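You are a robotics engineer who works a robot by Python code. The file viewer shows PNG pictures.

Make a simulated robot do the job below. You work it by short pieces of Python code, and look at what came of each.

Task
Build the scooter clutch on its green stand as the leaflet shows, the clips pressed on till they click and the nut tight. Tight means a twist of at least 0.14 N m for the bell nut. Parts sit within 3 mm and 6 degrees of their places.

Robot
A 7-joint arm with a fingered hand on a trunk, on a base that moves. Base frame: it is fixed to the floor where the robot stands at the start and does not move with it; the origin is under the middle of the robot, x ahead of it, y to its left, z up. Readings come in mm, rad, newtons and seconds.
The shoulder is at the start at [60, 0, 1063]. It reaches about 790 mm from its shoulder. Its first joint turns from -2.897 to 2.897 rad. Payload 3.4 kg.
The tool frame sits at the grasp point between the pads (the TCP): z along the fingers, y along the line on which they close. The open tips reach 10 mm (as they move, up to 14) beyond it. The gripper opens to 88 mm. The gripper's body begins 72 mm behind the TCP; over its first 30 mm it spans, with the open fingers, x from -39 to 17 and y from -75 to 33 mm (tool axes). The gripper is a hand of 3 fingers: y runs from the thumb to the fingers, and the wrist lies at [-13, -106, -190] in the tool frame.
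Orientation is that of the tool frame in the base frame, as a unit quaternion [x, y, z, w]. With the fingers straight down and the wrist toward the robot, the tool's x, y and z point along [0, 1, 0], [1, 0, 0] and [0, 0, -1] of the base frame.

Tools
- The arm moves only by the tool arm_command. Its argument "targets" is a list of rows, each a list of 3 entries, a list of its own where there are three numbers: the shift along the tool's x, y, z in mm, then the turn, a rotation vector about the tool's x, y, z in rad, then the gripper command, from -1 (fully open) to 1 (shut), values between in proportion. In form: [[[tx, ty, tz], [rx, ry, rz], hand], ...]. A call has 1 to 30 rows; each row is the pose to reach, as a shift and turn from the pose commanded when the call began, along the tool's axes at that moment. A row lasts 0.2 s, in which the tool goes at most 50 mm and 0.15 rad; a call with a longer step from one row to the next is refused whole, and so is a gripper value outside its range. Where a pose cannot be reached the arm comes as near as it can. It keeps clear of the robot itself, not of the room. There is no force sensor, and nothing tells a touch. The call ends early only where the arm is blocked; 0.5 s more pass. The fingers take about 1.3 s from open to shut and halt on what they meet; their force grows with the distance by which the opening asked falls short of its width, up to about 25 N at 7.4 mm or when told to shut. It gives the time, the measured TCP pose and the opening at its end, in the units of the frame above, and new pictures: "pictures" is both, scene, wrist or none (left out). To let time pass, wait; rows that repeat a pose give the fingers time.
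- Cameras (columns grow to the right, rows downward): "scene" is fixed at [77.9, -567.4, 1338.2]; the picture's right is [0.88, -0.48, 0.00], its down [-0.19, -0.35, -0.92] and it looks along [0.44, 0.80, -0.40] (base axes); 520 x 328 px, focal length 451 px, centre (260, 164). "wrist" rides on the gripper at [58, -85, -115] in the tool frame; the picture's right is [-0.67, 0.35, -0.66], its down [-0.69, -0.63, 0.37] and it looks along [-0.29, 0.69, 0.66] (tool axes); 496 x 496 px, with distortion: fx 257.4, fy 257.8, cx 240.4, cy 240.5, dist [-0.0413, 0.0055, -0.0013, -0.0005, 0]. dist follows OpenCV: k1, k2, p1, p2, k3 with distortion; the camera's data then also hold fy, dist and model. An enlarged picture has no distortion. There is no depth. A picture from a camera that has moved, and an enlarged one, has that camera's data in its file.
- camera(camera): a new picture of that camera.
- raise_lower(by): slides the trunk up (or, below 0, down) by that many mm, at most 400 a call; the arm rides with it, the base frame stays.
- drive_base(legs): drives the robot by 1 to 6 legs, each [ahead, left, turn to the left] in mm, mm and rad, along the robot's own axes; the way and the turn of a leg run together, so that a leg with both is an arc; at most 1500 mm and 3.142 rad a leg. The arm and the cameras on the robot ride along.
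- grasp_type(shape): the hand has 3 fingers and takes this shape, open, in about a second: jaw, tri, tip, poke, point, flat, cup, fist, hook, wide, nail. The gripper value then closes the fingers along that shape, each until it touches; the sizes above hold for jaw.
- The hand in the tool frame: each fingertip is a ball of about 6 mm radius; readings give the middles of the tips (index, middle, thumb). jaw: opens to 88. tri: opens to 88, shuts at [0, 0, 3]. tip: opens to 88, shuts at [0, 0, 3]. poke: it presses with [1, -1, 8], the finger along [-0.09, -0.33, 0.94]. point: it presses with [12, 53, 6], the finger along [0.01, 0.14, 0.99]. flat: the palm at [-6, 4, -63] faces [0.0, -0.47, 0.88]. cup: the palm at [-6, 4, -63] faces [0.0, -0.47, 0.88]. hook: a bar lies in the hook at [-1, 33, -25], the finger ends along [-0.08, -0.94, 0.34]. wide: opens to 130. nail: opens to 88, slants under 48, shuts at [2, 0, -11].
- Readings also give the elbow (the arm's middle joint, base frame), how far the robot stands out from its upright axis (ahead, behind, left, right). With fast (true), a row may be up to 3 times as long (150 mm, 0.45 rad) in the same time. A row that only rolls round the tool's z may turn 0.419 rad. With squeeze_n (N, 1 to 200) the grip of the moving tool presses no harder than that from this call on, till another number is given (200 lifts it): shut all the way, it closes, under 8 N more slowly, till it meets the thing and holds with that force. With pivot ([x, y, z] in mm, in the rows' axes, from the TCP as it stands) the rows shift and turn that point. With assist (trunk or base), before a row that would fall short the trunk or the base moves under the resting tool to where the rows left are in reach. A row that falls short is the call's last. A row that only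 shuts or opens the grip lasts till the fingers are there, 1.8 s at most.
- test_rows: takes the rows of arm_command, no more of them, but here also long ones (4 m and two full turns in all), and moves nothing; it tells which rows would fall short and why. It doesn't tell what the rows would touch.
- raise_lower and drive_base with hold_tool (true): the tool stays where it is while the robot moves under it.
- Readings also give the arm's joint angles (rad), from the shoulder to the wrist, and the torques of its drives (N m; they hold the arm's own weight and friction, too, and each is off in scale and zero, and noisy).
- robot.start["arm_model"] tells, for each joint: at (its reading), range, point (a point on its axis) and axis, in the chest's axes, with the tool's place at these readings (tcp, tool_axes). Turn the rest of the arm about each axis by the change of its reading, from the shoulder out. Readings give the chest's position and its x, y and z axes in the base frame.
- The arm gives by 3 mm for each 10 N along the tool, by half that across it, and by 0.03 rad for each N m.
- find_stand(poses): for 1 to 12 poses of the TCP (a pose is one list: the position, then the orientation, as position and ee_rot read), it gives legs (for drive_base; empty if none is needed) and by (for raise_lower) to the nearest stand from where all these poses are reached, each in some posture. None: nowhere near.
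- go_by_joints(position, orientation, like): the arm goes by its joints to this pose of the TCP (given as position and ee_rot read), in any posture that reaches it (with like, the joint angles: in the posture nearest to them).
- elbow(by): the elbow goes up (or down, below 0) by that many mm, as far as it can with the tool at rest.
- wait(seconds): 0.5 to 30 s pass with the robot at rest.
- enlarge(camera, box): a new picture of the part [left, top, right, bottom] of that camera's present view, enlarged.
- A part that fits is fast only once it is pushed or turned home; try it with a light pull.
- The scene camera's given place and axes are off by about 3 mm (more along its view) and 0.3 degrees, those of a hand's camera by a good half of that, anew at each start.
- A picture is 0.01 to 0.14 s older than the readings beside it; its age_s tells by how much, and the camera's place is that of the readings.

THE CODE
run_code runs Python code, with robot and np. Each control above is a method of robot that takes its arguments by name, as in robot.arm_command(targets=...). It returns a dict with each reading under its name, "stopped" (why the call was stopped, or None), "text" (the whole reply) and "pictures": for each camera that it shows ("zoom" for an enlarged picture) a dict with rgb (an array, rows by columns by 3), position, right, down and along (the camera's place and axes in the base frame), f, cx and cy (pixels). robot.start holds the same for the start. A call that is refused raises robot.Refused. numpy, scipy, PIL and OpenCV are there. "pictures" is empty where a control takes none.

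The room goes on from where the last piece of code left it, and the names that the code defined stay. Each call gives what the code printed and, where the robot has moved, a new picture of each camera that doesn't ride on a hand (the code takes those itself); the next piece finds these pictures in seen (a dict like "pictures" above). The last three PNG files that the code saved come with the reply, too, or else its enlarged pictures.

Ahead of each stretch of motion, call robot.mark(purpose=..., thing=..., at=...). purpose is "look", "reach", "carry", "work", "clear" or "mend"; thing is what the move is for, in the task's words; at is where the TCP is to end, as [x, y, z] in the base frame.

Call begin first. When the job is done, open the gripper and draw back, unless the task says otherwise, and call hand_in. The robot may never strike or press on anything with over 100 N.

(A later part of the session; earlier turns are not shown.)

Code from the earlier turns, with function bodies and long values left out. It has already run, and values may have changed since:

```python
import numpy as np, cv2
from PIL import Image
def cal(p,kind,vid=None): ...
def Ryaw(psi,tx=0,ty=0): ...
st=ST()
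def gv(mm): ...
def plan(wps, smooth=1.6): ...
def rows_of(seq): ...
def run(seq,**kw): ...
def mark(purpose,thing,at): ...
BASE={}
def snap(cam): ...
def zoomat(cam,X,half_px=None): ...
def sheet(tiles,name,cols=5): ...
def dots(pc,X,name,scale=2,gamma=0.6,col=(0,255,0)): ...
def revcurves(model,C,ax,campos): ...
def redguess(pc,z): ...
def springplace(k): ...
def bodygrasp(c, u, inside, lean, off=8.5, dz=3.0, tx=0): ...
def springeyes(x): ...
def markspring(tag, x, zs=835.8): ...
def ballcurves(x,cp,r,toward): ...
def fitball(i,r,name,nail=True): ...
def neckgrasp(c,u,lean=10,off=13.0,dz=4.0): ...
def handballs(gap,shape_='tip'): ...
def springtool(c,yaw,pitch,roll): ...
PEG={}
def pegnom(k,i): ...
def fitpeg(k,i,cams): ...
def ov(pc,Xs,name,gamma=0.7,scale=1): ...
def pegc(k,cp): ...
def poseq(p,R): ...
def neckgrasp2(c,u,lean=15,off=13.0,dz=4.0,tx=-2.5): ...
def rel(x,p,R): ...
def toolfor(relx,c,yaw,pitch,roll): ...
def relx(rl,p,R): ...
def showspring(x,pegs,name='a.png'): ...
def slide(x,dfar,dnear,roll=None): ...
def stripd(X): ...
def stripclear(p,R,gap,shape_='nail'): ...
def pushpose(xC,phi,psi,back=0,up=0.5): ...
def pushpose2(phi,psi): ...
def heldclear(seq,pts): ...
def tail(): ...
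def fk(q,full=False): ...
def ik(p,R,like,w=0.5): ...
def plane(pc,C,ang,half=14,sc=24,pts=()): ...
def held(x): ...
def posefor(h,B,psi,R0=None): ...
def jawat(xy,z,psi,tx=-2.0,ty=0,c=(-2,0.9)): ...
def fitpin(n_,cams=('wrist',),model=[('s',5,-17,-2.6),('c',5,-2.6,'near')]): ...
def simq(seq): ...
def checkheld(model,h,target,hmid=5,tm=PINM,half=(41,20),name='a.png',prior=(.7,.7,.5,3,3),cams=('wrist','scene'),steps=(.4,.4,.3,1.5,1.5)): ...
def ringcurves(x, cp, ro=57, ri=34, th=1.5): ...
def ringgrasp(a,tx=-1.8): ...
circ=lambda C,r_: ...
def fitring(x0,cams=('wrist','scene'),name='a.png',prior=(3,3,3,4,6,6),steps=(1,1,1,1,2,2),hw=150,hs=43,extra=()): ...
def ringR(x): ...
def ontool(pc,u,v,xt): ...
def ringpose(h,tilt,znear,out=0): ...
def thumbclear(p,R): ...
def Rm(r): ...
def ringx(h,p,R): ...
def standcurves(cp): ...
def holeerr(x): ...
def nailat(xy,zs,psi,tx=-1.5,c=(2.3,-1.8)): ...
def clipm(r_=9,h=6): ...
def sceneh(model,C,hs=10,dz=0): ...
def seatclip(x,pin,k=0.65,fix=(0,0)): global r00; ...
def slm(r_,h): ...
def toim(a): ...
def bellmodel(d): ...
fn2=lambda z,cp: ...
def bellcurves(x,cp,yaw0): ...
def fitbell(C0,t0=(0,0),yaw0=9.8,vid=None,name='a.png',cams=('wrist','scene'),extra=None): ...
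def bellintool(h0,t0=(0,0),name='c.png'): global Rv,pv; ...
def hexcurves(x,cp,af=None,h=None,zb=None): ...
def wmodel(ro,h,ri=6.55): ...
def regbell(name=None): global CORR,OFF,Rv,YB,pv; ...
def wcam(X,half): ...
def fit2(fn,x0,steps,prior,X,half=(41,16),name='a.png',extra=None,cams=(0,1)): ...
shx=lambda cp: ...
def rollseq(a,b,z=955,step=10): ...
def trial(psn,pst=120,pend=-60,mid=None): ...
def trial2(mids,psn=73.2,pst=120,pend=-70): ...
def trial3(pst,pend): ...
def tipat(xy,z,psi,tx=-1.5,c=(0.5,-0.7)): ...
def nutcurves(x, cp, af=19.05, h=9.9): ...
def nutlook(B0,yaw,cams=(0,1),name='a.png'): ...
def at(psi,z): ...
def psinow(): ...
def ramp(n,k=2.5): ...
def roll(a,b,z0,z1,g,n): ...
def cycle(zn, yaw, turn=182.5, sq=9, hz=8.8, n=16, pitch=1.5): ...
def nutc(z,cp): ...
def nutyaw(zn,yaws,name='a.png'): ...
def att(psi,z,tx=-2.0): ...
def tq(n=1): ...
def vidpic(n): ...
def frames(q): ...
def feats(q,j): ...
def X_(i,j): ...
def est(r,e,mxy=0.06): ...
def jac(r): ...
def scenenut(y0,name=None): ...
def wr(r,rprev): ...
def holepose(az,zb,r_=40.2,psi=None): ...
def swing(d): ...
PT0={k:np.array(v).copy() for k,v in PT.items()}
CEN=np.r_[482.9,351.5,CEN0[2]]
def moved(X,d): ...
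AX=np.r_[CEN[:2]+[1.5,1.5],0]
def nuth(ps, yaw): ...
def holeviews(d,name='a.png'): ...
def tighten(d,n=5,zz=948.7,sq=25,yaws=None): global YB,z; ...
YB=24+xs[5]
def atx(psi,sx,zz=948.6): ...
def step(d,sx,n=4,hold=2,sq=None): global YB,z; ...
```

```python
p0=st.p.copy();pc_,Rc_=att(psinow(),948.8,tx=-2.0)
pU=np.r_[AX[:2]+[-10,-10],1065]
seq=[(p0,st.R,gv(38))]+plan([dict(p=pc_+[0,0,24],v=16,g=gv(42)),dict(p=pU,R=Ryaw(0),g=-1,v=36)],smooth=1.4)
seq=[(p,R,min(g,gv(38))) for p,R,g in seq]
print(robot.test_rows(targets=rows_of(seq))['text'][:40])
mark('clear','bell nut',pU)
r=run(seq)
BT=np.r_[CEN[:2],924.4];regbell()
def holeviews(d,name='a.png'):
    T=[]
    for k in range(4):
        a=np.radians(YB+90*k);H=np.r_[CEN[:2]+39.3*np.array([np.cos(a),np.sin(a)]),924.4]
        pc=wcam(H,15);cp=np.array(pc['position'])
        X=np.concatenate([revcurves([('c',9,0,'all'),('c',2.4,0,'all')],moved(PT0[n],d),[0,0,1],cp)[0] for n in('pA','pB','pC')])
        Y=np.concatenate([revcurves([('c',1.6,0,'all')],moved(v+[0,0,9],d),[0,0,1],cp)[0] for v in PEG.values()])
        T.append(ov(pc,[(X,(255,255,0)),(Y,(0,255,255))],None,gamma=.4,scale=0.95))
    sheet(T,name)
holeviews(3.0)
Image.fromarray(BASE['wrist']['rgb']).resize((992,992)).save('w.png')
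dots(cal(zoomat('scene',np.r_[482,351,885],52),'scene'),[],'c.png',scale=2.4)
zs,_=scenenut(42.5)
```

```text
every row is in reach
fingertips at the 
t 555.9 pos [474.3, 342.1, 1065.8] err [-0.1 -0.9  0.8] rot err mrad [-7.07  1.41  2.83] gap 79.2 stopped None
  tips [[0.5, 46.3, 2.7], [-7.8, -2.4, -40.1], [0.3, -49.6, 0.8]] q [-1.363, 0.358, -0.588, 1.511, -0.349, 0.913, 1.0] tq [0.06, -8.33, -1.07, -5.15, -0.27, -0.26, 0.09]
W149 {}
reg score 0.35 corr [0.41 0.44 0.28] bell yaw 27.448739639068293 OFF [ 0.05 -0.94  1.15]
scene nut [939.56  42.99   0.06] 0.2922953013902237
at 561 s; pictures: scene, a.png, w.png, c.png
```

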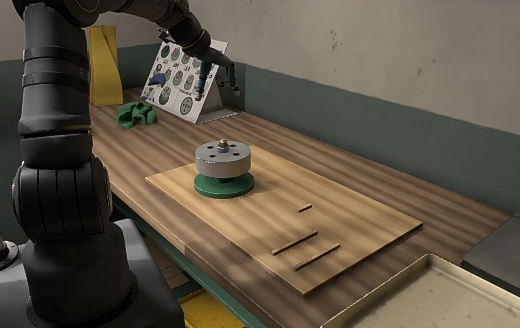

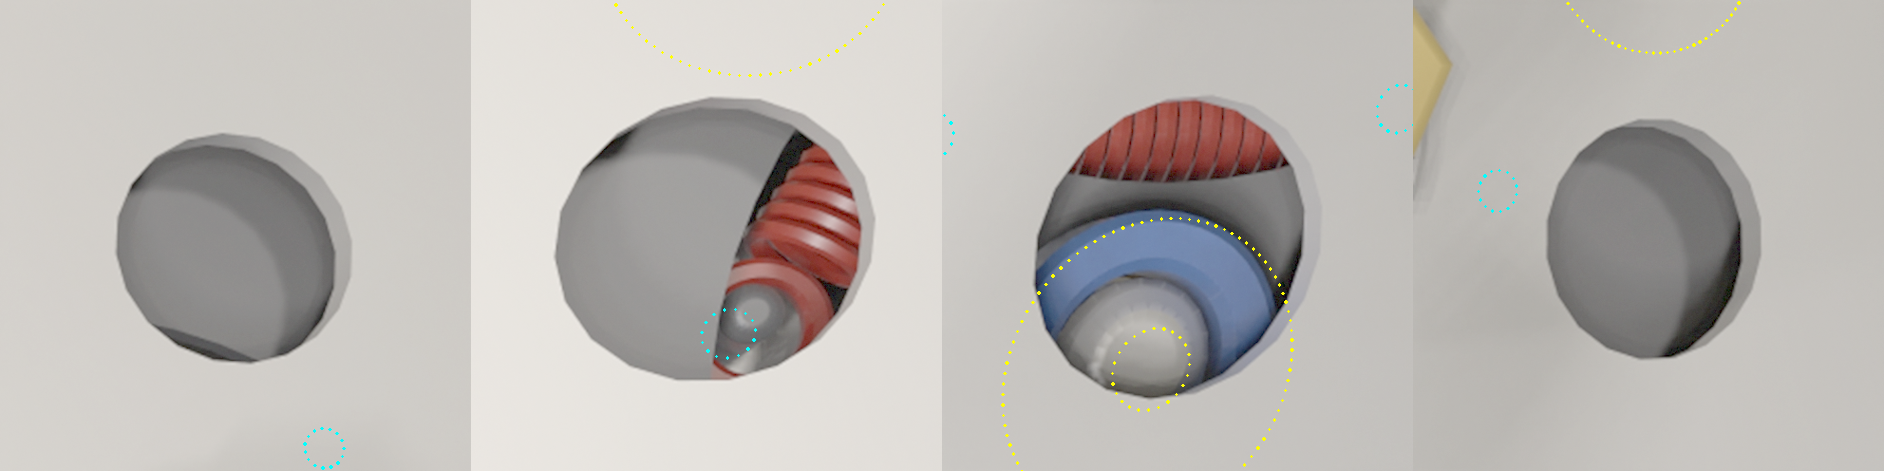

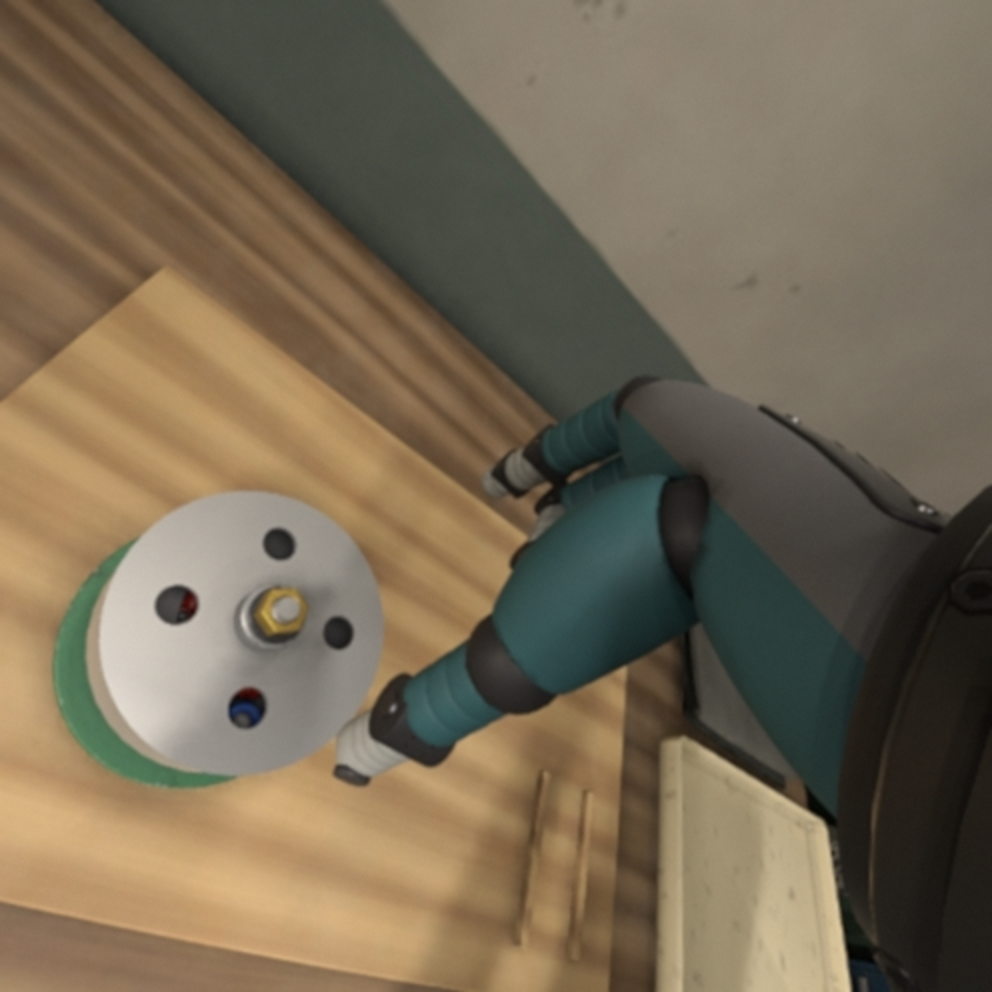

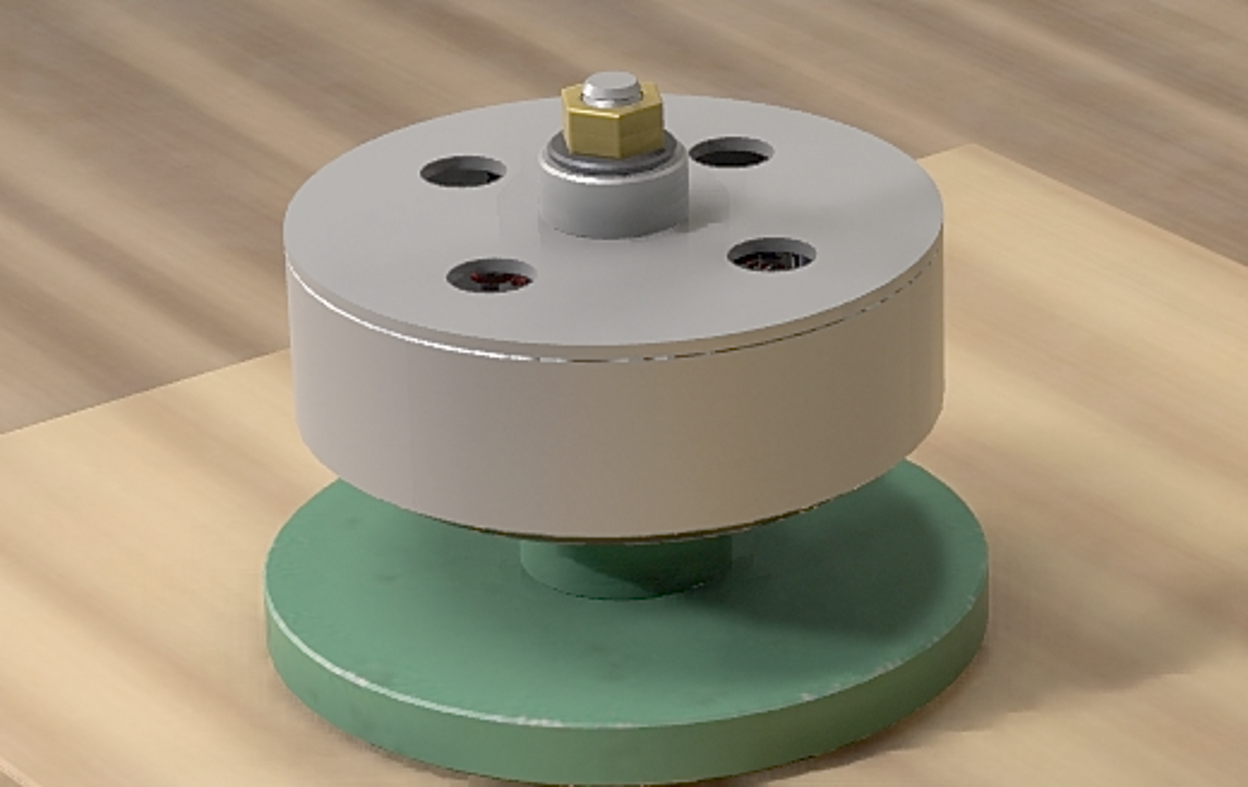

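```python
import time
out=[]
for k in range(2):
    rr=robot.camera(camera='scene');print(rr['text'][:100],rr.get('taken'))
    snap('scene');out.append(zoomat('scene',np.r_[482,351,925],30)['rgb'].astype(float));time.sleep(1.5)
d=abs(cv2.GaussianBlur(out[0],(0,0),1.5)-cv2.GaussianBlur(out[1],(0,0),1.5)).max(2);print('max diff',d.max(),np.percentile(d,99.9))
xs=fitbell(BT,yaw0=27.5,cams=('scene',),name='b.png');zs,_=scenenut(42.5,'a.png')
```

```text
taken 
taken 
max diff 1.4683528617099313 1.1904991302293169
bell [481.73 349.39 925.39] tilt [-0.01 -0.03] yaw 27.6445870349157 0.35
scene nut [939.57  42.91   0.06] 0.2925868690412323
at 569 s; pictures: b.png, a.png
```

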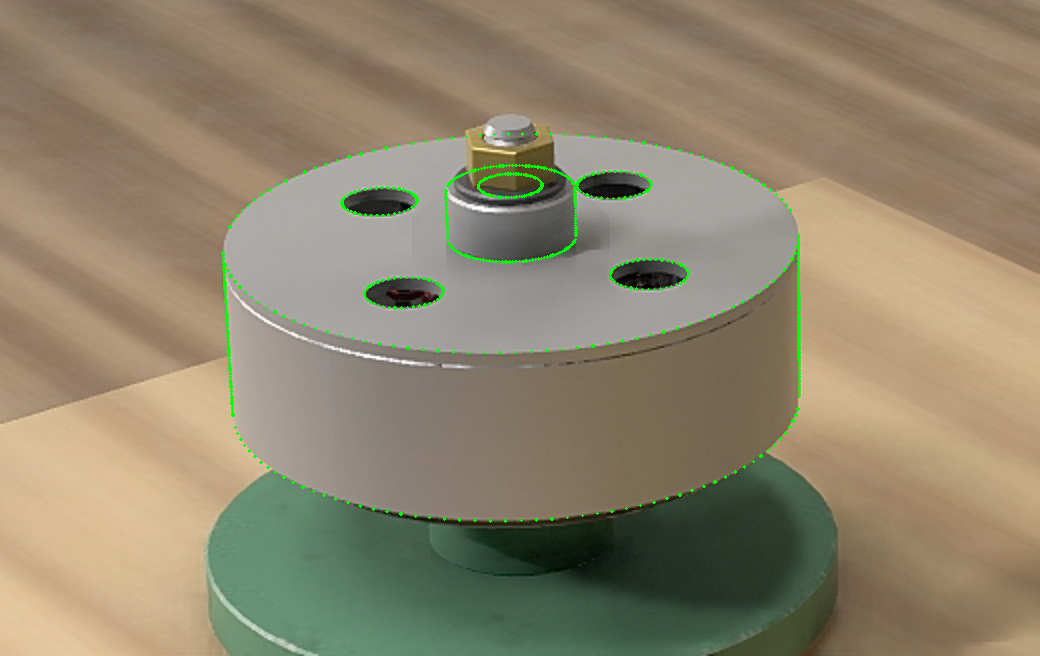

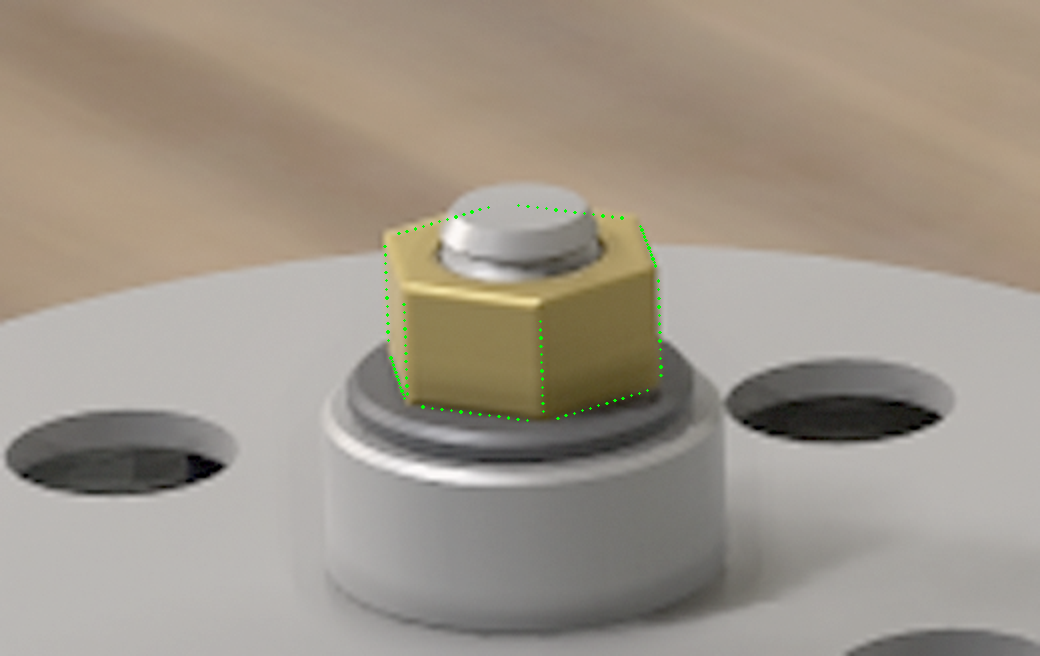

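```python
Hs=[np.r_[CEN[:2]+39.3*np.array([np.cos(np.radians(YB+90*k)),np.sin(np.radians(YB+90*k))]),924.4] for k in(1,2)]
F=[]
for k in range(2):
    b=snap('wrist');sc_=snap('scene');F.append([b['rgb'].astype(float)]+[zoomat('wrist',H,15)['rgb'].astype(float) for H in Hs]+[sc_['rgb'].astype(float)]);time.sleep(1.0)
T=[]
for a,b in zip(*F):
    d=abs(cv2.GaussianBlur(a,(0,0),1.2)-cv2.GaussianBlur(b,(0,0),1.2)).max(2);print(round(d.max(),1),np.unravel_index(d.argmax(),d.shape))
    T.append(Image.fromarray(np.clip(0.35*a+d[...,None]*12,0,255).astype(np.uint8)))
sheet(T,'a.png')
```

```text
18.4 (np.int64(334), np.int64(52))
19.8 (np.int64(262), np.int64(87))
20.8 (np.int64(343), np.int64(106))
4.6 (np.int64(42), np.int64(169))
at 573 s; pictures: a.png
```

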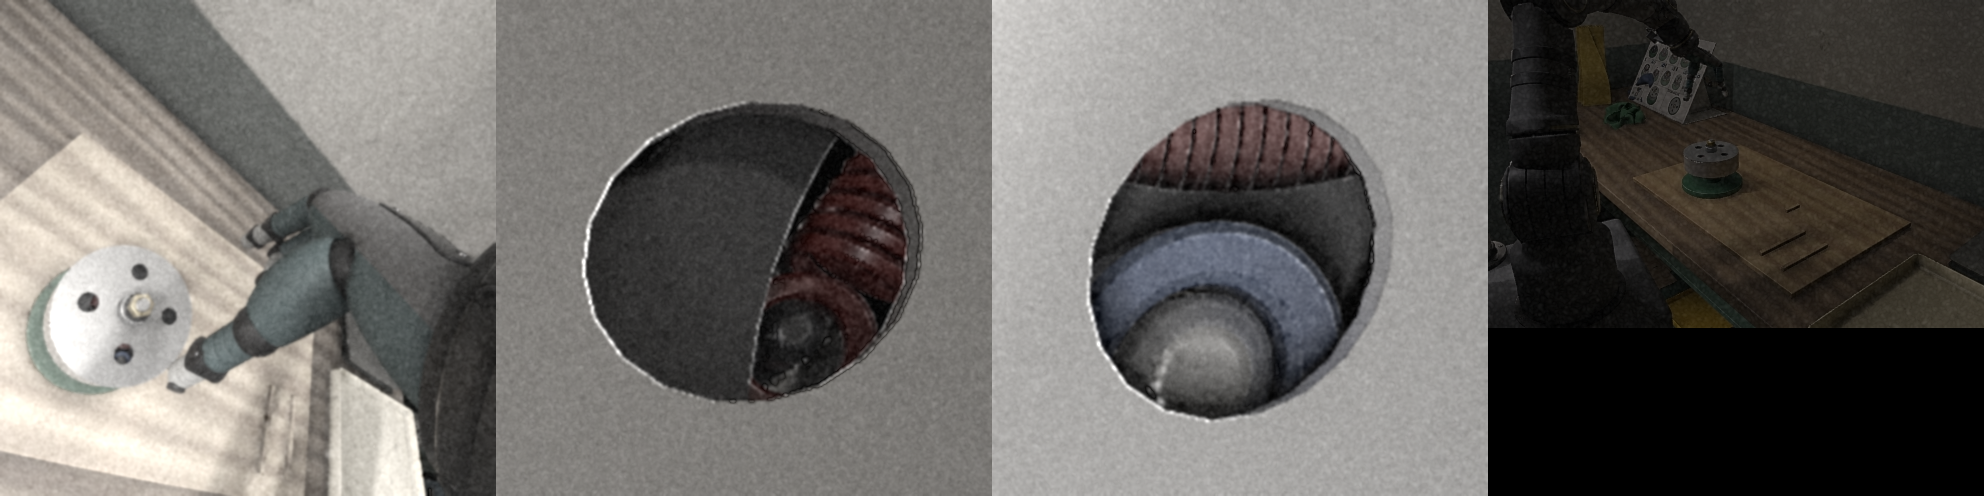

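Request:
hand_in()

```text
Handed in.
```

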